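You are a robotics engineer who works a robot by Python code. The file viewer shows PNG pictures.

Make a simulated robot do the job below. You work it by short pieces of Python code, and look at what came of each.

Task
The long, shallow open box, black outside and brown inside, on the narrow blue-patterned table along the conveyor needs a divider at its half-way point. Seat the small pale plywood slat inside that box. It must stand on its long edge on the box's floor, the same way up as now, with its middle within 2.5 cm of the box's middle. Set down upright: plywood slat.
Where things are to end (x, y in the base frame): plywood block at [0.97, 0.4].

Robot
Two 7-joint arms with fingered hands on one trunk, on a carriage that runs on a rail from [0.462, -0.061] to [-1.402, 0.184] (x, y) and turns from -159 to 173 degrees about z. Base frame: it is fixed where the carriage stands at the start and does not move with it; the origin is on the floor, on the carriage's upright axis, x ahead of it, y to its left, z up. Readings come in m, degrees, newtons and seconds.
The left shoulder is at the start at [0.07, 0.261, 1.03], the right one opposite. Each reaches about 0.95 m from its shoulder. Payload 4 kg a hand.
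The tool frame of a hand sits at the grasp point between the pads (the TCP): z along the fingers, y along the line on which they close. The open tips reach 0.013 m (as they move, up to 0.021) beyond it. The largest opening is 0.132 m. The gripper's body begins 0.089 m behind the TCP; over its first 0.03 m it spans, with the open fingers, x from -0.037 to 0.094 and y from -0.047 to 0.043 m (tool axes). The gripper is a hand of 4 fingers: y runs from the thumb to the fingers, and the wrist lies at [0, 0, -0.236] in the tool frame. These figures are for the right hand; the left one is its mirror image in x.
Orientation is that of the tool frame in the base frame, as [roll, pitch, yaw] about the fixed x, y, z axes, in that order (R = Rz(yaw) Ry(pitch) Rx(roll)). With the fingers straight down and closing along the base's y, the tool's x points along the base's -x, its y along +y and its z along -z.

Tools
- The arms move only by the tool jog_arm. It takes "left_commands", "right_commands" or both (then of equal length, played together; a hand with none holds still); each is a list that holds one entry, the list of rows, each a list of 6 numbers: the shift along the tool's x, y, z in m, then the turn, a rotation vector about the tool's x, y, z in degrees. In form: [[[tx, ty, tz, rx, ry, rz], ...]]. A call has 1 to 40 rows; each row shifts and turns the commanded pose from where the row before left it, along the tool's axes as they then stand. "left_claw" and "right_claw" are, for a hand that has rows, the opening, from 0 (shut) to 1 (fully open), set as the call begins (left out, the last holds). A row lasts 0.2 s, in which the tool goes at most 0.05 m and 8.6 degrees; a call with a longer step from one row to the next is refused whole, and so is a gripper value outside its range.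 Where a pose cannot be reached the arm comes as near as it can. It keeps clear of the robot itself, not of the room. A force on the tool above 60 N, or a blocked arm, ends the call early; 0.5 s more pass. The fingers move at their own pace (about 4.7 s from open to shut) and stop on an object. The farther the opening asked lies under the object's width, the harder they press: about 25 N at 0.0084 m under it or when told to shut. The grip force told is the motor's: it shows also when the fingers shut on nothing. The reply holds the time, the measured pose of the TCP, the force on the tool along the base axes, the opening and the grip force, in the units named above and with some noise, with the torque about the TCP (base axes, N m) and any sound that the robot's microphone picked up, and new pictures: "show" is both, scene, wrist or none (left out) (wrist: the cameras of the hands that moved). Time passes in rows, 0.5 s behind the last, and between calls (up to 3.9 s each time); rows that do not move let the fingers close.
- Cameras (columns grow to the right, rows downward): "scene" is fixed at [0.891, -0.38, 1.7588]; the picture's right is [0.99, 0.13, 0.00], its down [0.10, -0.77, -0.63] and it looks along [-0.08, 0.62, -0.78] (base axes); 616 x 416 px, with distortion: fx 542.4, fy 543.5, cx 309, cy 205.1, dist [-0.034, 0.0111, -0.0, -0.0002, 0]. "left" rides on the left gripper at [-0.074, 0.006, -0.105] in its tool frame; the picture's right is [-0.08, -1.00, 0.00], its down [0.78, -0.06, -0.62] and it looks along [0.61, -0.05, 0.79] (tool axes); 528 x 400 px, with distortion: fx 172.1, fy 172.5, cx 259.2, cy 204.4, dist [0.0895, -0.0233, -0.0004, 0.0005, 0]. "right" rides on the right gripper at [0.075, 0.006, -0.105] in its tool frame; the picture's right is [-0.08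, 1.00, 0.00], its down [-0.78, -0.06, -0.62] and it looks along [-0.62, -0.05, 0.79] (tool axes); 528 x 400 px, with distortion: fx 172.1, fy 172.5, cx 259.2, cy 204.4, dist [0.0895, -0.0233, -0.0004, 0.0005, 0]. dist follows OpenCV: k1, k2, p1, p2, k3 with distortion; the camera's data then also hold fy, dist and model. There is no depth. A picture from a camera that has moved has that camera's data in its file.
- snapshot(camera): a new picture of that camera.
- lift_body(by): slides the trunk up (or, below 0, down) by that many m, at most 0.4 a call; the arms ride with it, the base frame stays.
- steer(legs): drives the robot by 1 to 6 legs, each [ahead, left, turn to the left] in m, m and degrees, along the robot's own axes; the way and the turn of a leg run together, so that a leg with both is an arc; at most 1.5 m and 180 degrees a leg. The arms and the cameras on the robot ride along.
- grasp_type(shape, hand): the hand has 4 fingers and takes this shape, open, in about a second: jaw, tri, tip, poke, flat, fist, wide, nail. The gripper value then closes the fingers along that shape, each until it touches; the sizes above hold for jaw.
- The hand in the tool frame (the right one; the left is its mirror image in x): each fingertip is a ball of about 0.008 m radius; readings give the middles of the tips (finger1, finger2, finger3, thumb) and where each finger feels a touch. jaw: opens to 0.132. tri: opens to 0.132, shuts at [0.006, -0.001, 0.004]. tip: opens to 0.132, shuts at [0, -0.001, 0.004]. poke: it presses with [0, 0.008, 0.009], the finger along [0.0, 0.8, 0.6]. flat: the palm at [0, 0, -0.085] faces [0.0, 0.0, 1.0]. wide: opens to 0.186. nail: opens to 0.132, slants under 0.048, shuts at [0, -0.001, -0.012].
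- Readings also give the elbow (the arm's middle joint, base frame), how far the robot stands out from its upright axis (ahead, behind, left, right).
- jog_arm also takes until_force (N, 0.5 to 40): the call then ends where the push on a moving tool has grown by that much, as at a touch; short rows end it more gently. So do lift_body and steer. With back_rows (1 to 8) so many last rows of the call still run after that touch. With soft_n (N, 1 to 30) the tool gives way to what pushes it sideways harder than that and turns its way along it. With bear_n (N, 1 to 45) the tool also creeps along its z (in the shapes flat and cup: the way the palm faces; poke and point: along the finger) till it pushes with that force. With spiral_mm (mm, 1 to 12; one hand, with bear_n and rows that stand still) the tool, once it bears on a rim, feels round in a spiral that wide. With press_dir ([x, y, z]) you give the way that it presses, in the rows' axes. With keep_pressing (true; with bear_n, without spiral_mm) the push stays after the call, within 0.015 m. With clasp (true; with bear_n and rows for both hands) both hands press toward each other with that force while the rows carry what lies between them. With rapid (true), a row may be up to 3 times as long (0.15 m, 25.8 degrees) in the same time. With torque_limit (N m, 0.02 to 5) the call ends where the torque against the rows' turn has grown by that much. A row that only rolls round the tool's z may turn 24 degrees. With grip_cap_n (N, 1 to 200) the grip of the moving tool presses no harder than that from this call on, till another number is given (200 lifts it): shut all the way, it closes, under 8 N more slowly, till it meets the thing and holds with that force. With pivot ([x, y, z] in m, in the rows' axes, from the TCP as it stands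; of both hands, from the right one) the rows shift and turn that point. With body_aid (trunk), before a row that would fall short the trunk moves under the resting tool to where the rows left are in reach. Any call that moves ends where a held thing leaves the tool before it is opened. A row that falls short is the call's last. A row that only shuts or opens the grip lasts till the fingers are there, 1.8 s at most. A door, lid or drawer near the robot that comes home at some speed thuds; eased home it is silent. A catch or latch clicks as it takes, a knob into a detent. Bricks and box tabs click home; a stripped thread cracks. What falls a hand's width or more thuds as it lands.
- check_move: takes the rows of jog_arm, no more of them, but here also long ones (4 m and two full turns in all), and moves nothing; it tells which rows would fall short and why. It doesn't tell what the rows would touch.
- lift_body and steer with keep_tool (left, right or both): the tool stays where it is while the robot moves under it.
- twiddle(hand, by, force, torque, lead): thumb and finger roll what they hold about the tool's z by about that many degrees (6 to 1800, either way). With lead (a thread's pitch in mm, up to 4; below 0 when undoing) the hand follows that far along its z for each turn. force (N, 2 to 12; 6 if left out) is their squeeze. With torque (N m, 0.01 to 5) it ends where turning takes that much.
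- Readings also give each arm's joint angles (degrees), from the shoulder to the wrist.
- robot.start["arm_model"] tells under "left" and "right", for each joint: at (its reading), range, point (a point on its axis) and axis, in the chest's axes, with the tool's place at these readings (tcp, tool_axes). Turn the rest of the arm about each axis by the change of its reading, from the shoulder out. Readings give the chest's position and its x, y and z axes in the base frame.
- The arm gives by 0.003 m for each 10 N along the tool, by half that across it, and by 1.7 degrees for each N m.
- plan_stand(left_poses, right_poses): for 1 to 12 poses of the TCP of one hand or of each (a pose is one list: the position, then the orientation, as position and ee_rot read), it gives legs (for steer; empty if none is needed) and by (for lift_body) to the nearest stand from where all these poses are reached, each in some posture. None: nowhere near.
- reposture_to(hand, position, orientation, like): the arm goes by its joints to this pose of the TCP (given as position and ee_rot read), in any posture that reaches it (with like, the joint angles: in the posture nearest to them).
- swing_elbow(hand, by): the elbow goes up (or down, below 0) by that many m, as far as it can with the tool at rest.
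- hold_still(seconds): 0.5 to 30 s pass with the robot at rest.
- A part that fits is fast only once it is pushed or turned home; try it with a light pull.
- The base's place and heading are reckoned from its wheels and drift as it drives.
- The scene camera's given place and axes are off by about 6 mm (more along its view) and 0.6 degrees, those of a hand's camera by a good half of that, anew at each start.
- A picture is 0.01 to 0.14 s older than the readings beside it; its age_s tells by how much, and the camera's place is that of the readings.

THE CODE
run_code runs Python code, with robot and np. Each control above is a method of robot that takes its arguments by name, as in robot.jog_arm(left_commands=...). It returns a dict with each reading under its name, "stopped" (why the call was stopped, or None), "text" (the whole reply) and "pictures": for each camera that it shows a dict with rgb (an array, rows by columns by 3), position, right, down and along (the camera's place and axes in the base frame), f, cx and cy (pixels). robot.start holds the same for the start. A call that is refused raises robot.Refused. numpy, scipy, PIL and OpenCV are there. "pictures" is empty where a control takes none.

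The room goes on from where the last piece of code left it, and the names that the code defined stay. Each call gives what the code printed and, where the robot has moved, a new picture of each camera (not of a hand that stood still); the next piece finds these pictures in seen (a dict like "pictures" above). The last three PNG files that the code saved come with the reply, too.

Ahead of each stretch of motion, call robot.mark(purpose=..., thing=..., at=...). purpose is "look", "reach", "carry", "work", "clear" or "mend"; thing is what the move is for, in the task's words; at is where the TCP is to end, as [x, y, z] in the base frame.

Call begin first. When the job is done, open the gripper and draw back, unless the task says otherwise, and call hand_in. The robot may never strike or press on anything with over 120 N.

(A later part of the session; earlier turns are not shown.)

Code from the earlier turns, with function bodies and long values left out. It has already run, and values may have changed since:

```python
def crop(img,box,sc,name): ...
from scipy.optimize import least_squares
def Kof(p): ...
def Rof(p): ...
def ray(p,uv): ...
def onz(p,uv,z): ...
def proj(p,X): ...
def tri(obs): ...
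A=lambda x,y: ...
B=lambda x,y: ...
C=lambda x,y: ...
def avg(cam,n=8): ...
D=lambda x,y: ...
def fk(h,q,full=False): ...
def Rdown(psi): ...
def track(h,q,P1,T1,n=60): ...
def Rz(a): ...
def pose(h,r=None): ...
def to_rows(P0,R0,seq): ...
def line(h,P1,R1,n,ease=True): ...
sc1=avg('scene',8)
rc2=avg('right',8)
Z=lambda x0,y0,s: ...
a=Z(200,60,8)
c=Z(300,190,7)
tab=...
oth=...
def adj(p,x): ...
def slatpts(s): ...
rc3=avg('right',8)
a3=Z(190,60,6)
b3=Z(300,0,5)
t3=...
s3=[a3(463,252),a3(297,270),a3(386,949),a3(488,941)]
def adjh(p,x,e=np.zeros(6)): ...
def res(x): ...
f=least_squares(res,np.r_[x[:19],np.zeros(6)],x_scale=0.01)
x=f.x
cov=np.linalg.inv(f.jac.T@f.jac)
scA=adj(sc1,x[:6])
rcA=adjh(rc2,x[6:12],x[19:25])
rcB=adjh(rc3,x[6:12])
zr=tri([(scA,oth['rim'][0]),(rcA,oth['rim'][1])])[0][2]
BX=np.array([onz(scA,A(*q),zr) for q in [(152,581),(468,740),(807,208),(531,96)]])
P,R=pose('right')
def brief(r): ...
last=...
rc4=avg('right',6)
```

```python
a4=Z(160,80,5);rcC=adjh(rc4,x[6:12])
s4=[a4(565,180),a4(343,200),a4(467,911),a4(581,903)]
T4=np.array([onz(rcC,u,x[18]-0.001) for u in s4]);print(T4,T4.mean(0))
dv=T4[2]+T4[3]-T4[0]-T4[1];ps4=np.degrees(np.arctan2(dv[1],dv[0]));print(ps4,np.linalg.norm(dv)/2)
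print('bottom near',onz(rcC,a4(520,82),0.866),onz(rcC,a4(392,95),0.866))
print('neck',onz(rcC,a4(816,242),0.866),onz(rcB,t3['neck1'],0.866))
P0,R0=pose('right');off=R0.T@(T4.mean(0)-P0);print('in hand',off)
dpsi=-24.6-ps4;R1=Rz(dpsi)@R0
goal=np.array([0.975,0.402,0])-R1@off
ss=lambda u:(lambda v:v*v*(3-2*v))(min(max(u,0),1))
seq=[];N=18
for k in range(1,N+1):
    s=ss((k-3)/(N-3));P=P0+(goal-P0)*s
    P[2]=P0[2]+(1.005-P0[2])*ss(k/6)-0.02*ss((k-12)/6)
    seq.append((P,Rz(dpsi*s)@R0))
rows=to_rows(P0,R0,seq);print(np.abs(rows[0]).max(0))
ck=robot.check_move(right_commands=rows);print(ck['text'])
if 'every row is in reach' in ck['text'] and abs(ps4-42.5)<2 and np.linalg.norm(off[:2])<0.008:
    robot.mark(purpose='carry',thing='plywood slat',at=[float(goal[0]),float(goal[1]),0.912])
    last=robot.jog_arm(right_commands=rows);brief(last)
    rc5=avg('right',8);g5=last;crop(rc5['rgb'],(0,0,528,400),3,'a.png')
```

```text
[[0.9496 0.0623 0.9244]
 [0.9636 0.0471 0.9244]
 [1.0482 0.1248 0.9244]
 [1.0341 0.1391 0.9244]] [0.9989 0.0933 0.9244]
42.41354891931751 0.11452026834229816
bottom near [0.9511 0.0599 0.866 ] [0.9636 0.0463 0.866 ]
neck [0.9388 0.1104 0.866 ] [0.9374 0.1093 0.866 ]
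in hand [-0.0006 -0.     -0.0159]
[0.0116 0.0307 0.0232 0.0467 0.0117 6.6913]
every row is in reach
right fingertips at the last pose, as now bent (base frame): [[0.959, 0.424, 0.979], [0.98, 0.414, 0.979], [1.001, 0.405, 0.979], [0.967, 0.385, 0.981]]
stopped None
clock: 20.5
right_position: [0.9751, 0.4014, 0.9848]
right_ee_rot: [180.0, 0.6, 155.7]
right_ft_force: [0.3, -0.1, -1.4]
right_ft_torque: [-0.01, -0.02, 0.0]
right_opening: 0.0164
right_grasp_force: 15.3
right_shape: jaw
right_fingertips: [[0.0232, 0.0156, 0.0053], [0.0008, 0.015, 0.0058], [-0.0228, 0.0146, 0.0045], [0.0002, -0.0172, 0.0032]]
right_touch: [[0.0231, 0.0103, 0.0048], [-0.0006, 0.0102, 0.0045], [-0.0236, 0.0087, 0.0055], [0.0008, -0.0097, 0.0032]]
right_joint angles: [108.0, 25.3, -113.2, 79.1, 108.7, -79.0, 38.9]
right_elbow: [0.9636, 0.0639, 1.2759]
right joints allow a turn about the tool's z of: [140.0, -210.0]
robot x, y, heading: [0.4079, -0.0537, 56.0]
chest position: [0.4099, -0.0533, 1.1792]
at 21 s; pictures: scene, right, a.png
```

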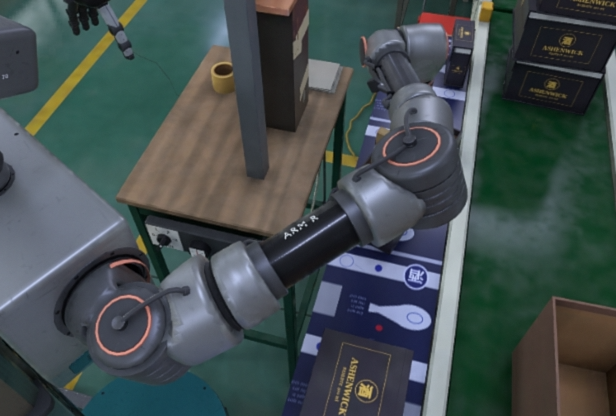

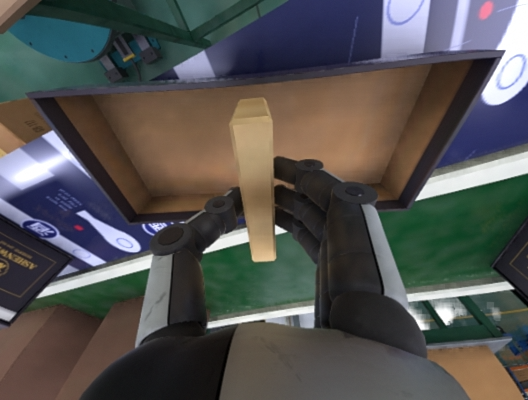

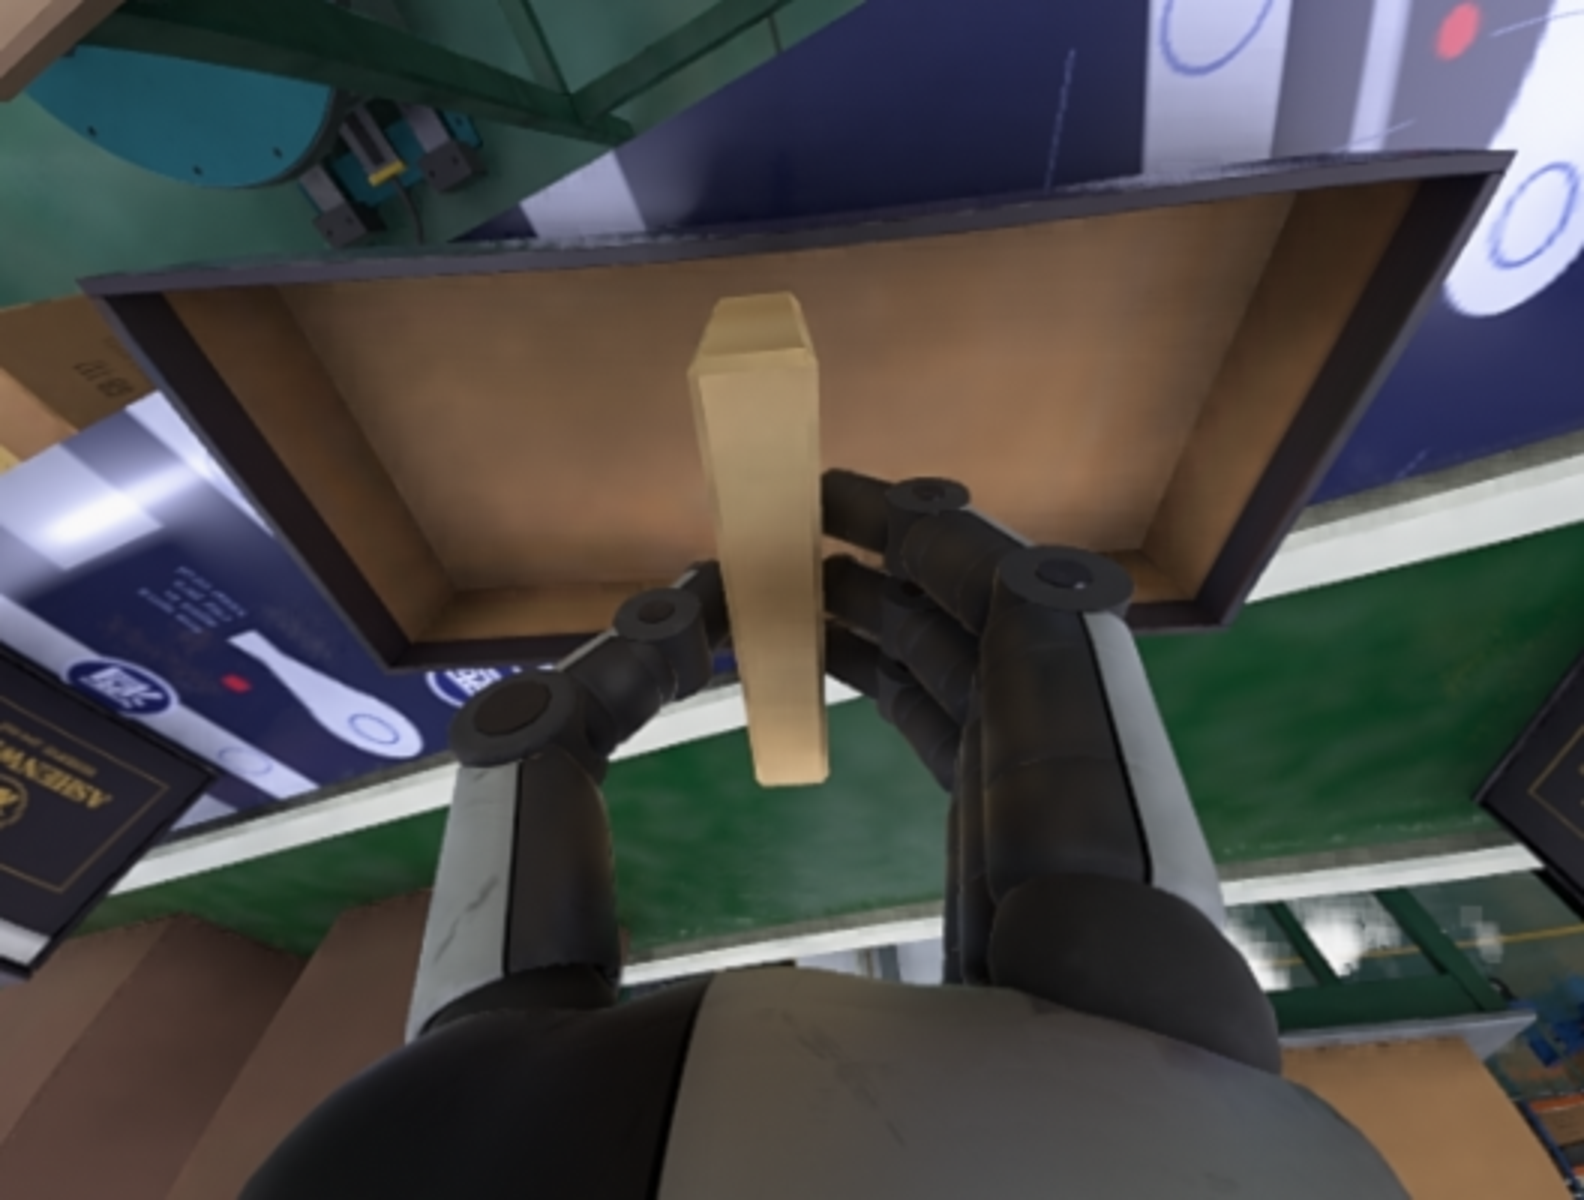

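```python
e=Z(0,0,3);rcD=adjh(rc5,x[6:12])
rim=[e(76,281),e(387,673),e(1230,628),e(1518,150)]
flo=[e(456,590),e(1142,548)]
for z in (0.924,0.927,0.930):
    Q=np.array([onz(rcD,u,z) for u in rim])
    print(z,Q.mean(0),[round(float(np.linalg.norm(Q[i]-Q[i-1])),4) for i in range(4)],[round(float(np.degrees(np.arctan2(*(Q[i]-Q[i-1])[1::-1]))),1) for i in range(4)])
for u,q in zip(rim,[(152,581),(468,740),(807,208),(531,96)]): print(tri([(rcD,u),(scA,A(*q))]))
print('neck',tri([(rcD,e(258,629)),(rcB,t3['neck1'])]))
P0,R0=pose('right');uu=np.array([np.cos(np.radians(-24.6)),np.sin(np.radians(-24.6)),0]);vv=np.array([-uu[1],uu[0],0])
loc=lambda X:np.array([(X-P0)@uu,(X-P0)@vv]).round(4)
for z in (0.925,0.928):
    print('inner rim near',loc(onz(rcD,e(750,256),z)),'far',loc(onz(rcD,e(500,662),z)),loc(onz(rcD,e(1180,626),z)))
print('floor far corners',[loc(onz(rcD,u,0.870)) for u in flo])
for dz in (0.016,0.019):
    print('slat top',[loc(onz(rcD,u,P0[2]+dz)) for u in s4],'bottom near',loc(onz(rcD,e(755,293),P0[2]+dz-0.06)))
```

```text
0.924 [0.979  0.3989 0.924 ] [0.3487, 0.1406, 0.3477, 0.1421] [-114.7, -24.3, 65.1, 155.3]
0.927 [0.9777 0.3996 0.927 ] [0.3423, 0.138, 0.3413, 0.1396] [-114.7, -24.3, 65.1, 155.3]
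0.93 [0.9764 0.4003 0.93  ] [0.336, 0.1355, 0.335, 0.137] [-114.7, -24.3, 65.1, 155.3]
(array([0.8431, 0.2758, 0.9299]), [0.0010660695678781963, 0.001066069567878102])
(array([0.9686, 0.2176, 0.9281]), [0.00010621161529717309, 0.00010621161529718822])
(array([1.1061, 0.5224, 0.9318]), [0.000593688879959892, 0.0005936888799601378])
(array([0.9829, 0.5781, 0.9328]), [0.00042011677895967785, 0.00042011677896007613])
neck (array([0.9379, 0.1088, 0.8678]), [0.0004540012760875715, 0.000454001276087727])
inner rim near [-0.0623 -0.0031] far [ 0.0711 -0.125 ] [0.0729 0.1535]
inner rim near [-0.0626 -0.003 ] far [ 0.0684 -0.1226] [0.0702 0.1508]
floor far corners [array([ 0.0697, -0.1697]), array([0.0715, 0.1676])]
slat top [array([-0.0565,  0.0098]), array([-0.0564, -0.0107]), array([ 0.0582, -0.0105]), array([0.0573, 0.0095])] bottom near [-0.0565 -0.0019]
slat top [array([-0.0571,  0.0097]), array([-0.057 , -0.0102]), array([ 0.0536, -0.01  ]), array([0.0528, 0.0093])] bottom near [-0.0569 -0.0018]
at 21 s; pictures: none, as the robot has not moved
```

```python
P0,R0=pose('right');sh=uu*0.0037
zs=list(np.linspace(P0[2],0.919,14)[1:])+[0.9165]+list(np.arange(0.915,0.9065,-0.001))
seq=[(np.r_[(P0+sh*min(1,(i+1)/3))[:2],z],R0) for i,z in enumerate(zs)]
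robot.mark(purpose='carry',thing='plywood slat',at=[float(v) for v in np.r_[(P0+sh)[:2],0.912]])
last=robot.jog_arm(right_commands=to_rows(P0,R0,seq),until_force=3);brief(last)
rc6=avg('right',6);crop(rc6['rgb'],(0,0,528,400),3,'a.png')
```

```text
stopped stopped in row 20 (right hand): the force on the tool changed by as much as was asked; the commanded pose now lies on the row's line, as far along as the tool got
clock: 25.1
right_position: [0.9774, 0.3986, 0.9123]
right_ee_rot: [179.9, 0.6, 155.9]
right_ft_force: [1.3, 0.0, 1.1]
right_ft_torque: [0.02, 0.01, 0.02]
right_opening: 0.0165
right_grasp_force: 14.5
right_shape: jaw
right_fingertips: [[0.0228, 0.0143, 0.0047], [0.0008, 0.015, 0.0058], [-0.0228, 0.0146, 0.0045], [0.0002, -0.0172, 0.0032]]
right_touch: [[0.0232, 0.0092, 0.0055], [0.0001, 0.0089, 0.0047], [-0.0233, 0.0096, 0.0052], [-0.0001, -0.0114, 0.0024]]
right_joint angles: [102.5, 25.5, -115.8, 80.2, 104.6, -72.6, 40.1]
right_elbow: [0.9721, 0.0689, 1.2394]
right joints allow a turn about the tool's z of: [140.0, -210.0]
robot x, y, heading: [0.4079, -0.0537, 56.0]
chest position: [0.4097, -0.0539, 1.1788]
stopped in row 20 (right hand): the force on the tool changed by as much as was asked; the commanded pose now lies on the row's line, as far along as the tool got
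at 25 s; pictures: scene, right, a.png
```

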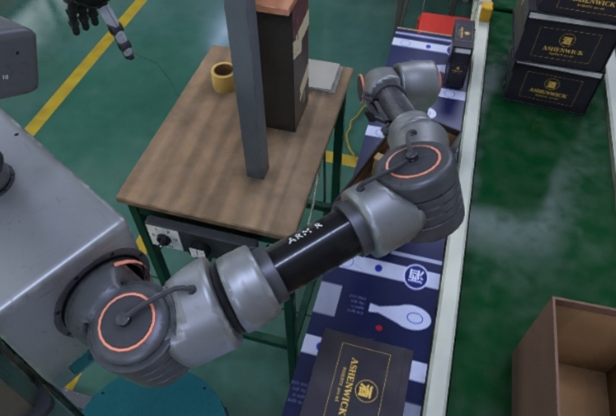

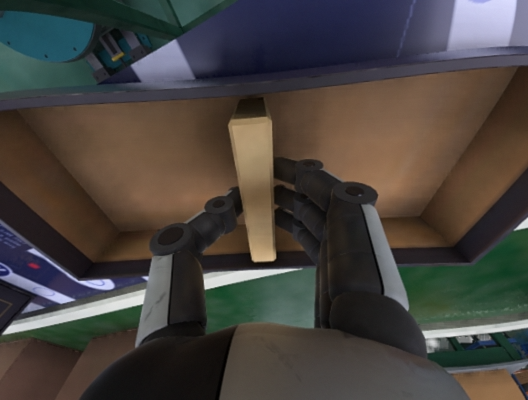

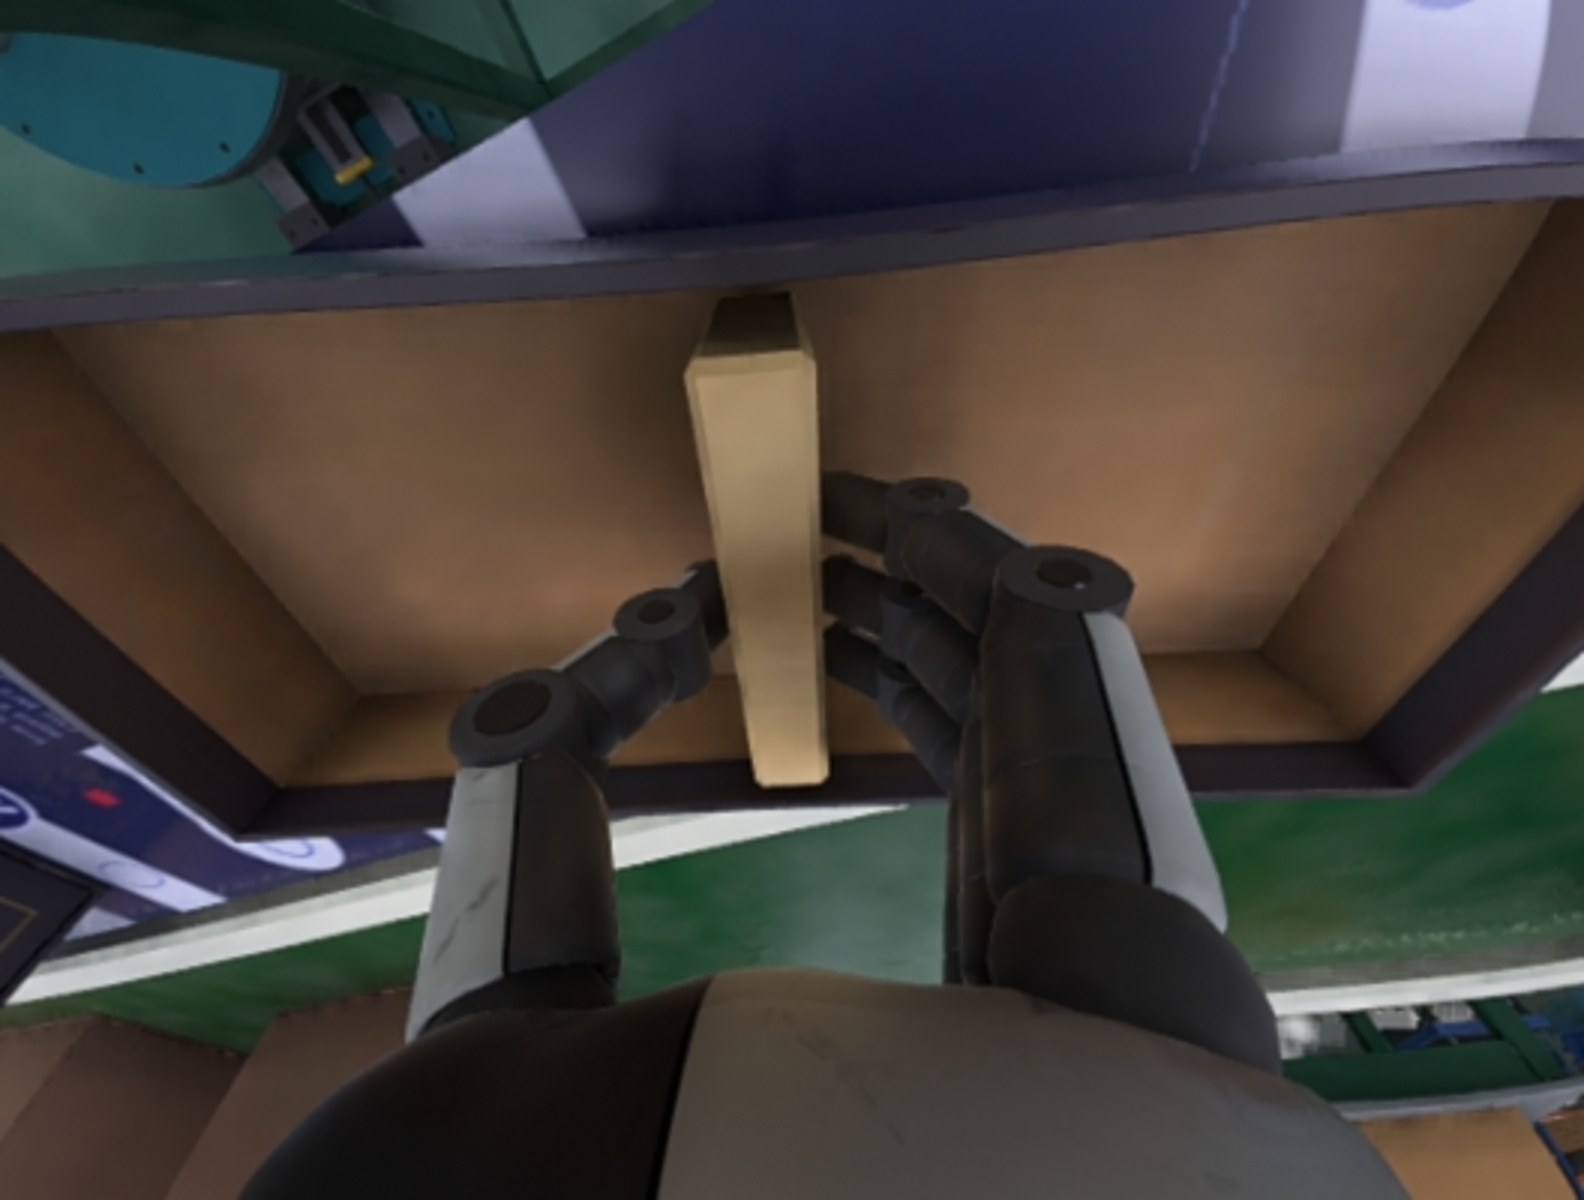

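```python
P0,R0=pose('right');up=P0+[0,0,0.15]
robot.mark(purpose='clear',thing='plywood slat',at=[float(v) for v in up])
rows=[[[0.]*6]*4+line('right',up,R0,8)[0]]
last=robot.jog_arm(right_commands=rows,right_claw=0.5);brief(last)
rc7=avg('right',6);crop(rc7['rgb'],(60,30,480,230),4,'a.png')
```

```text
stopped None
clock: 29.1
right_position: [0.9756, 0.3985, 1.0624]
right_ee_rot: [179.9, 0.6, 155.9]
right_ft_force: [-0.8, 0.0, -0.4]
right_ft_torque: [0.03, 0.0, 0.0]
right_opening: 0.0658
right_grasp_force: 0.2
right_shape: jaw
right_fingertips: [[0.0232, 0.041, 0.0058], [-0.0003, 0.0414, 0.0044], [-0.0236, 0.0412, 0.0062], [-0.0006, -0.0421, 0.0032]]
right_joint angles: [113.4, 25.1, -109.9, 76.4, 112.2, -86.5, 37.1]
right_elbow: [0.9552, 0.0559, 1.3098]
right joints allow a turn about the tool's z of: [150.0, -210.0]
robot x, y, heading: [0.4079, -0.0537, 56.0]
chest position: [0.4097, -0.0536, 1.1789]
at 29 s; pictures: scene, right, a.png
```

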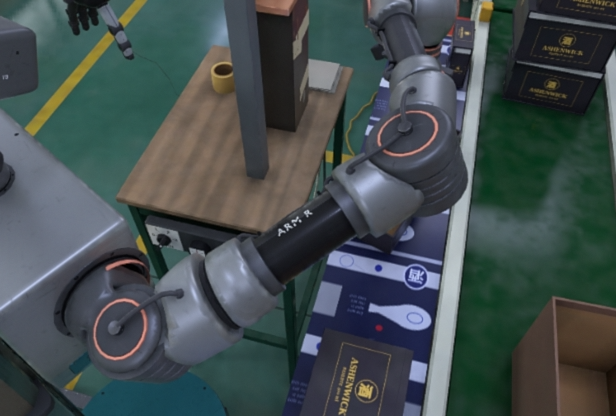

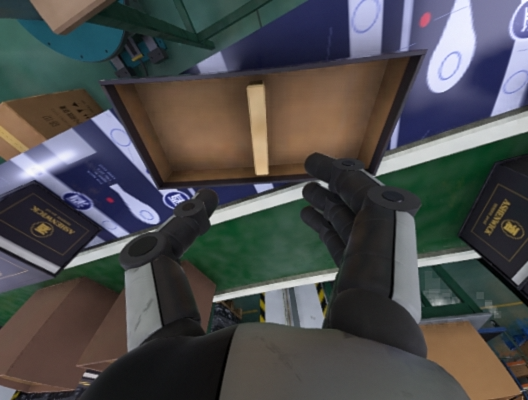

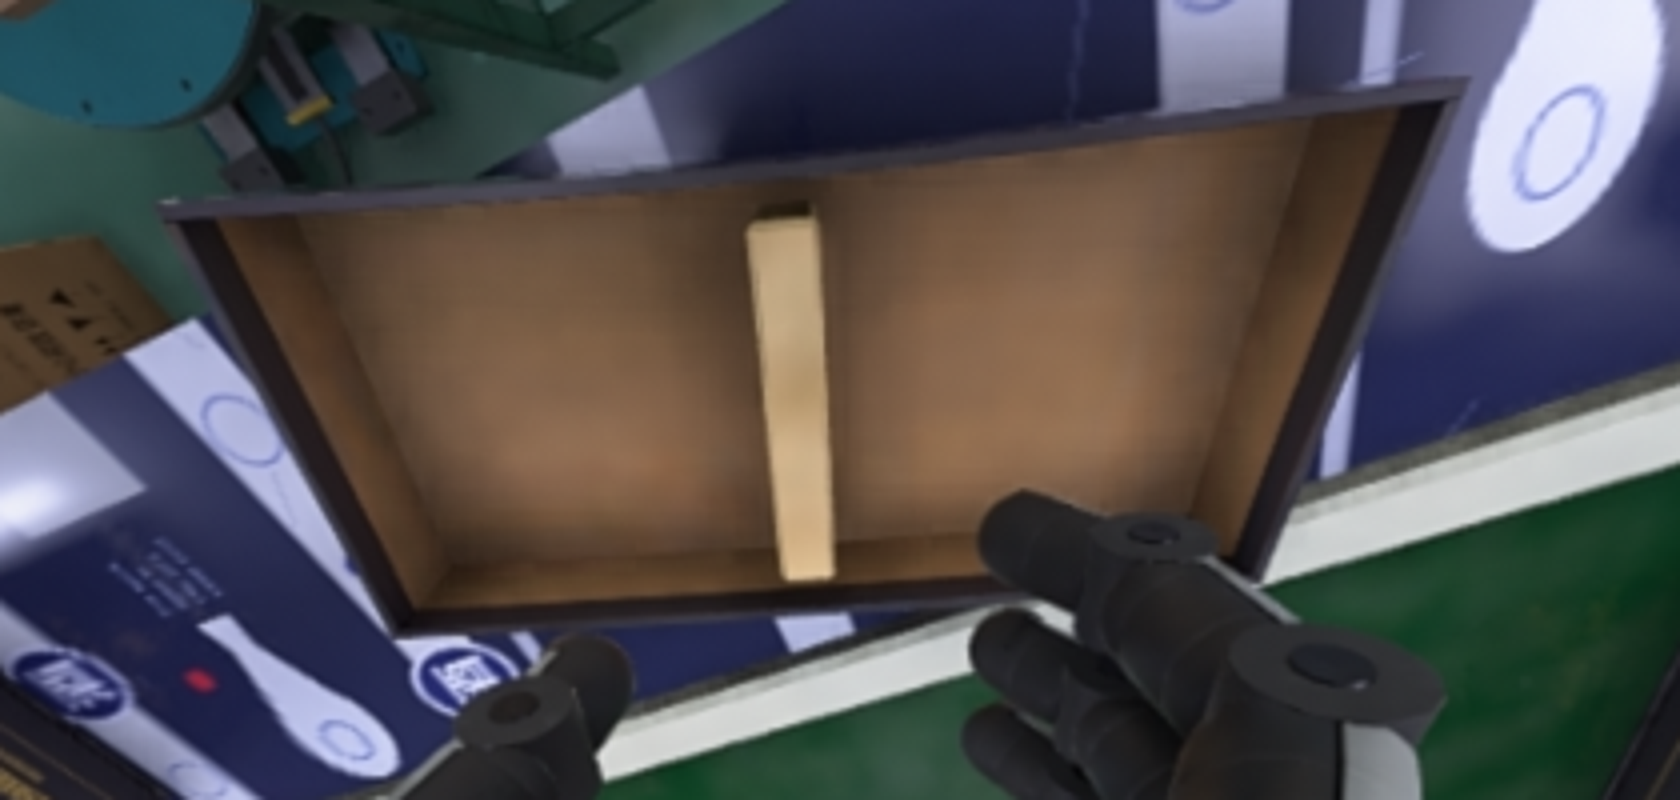

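```python
g=Z(60,30,4);rcE=adjh(rc7,x[6:12])
bc=(onz(rcE,g(394,640),0.930)+onz(rcE,g(1470,77),0.930))/2
T=np.array([onz(rcE,g(*u),0.931) for u in [(819,214),(747,222),(781,582),(835,578)]])
print('box',bc,'slat',T.mean(0),'off',np.linalg.norm((T.mean(0)-bc)[:2]),'top size',np.linalg.norm(T[0]-T[1]),np.linalg.norm(T[1]-T[2]))
```

```text
box [0.9762 0.3996 0.93  ] slat [0.9736 0.3995 0.931 ] off 0.002650098460181517 top size 0.019901738130599554 0.11054777930145339
at 29 s; pictures: none, as the robot has not moved
```

Request:
hand_in()

```text
Handed in.
```

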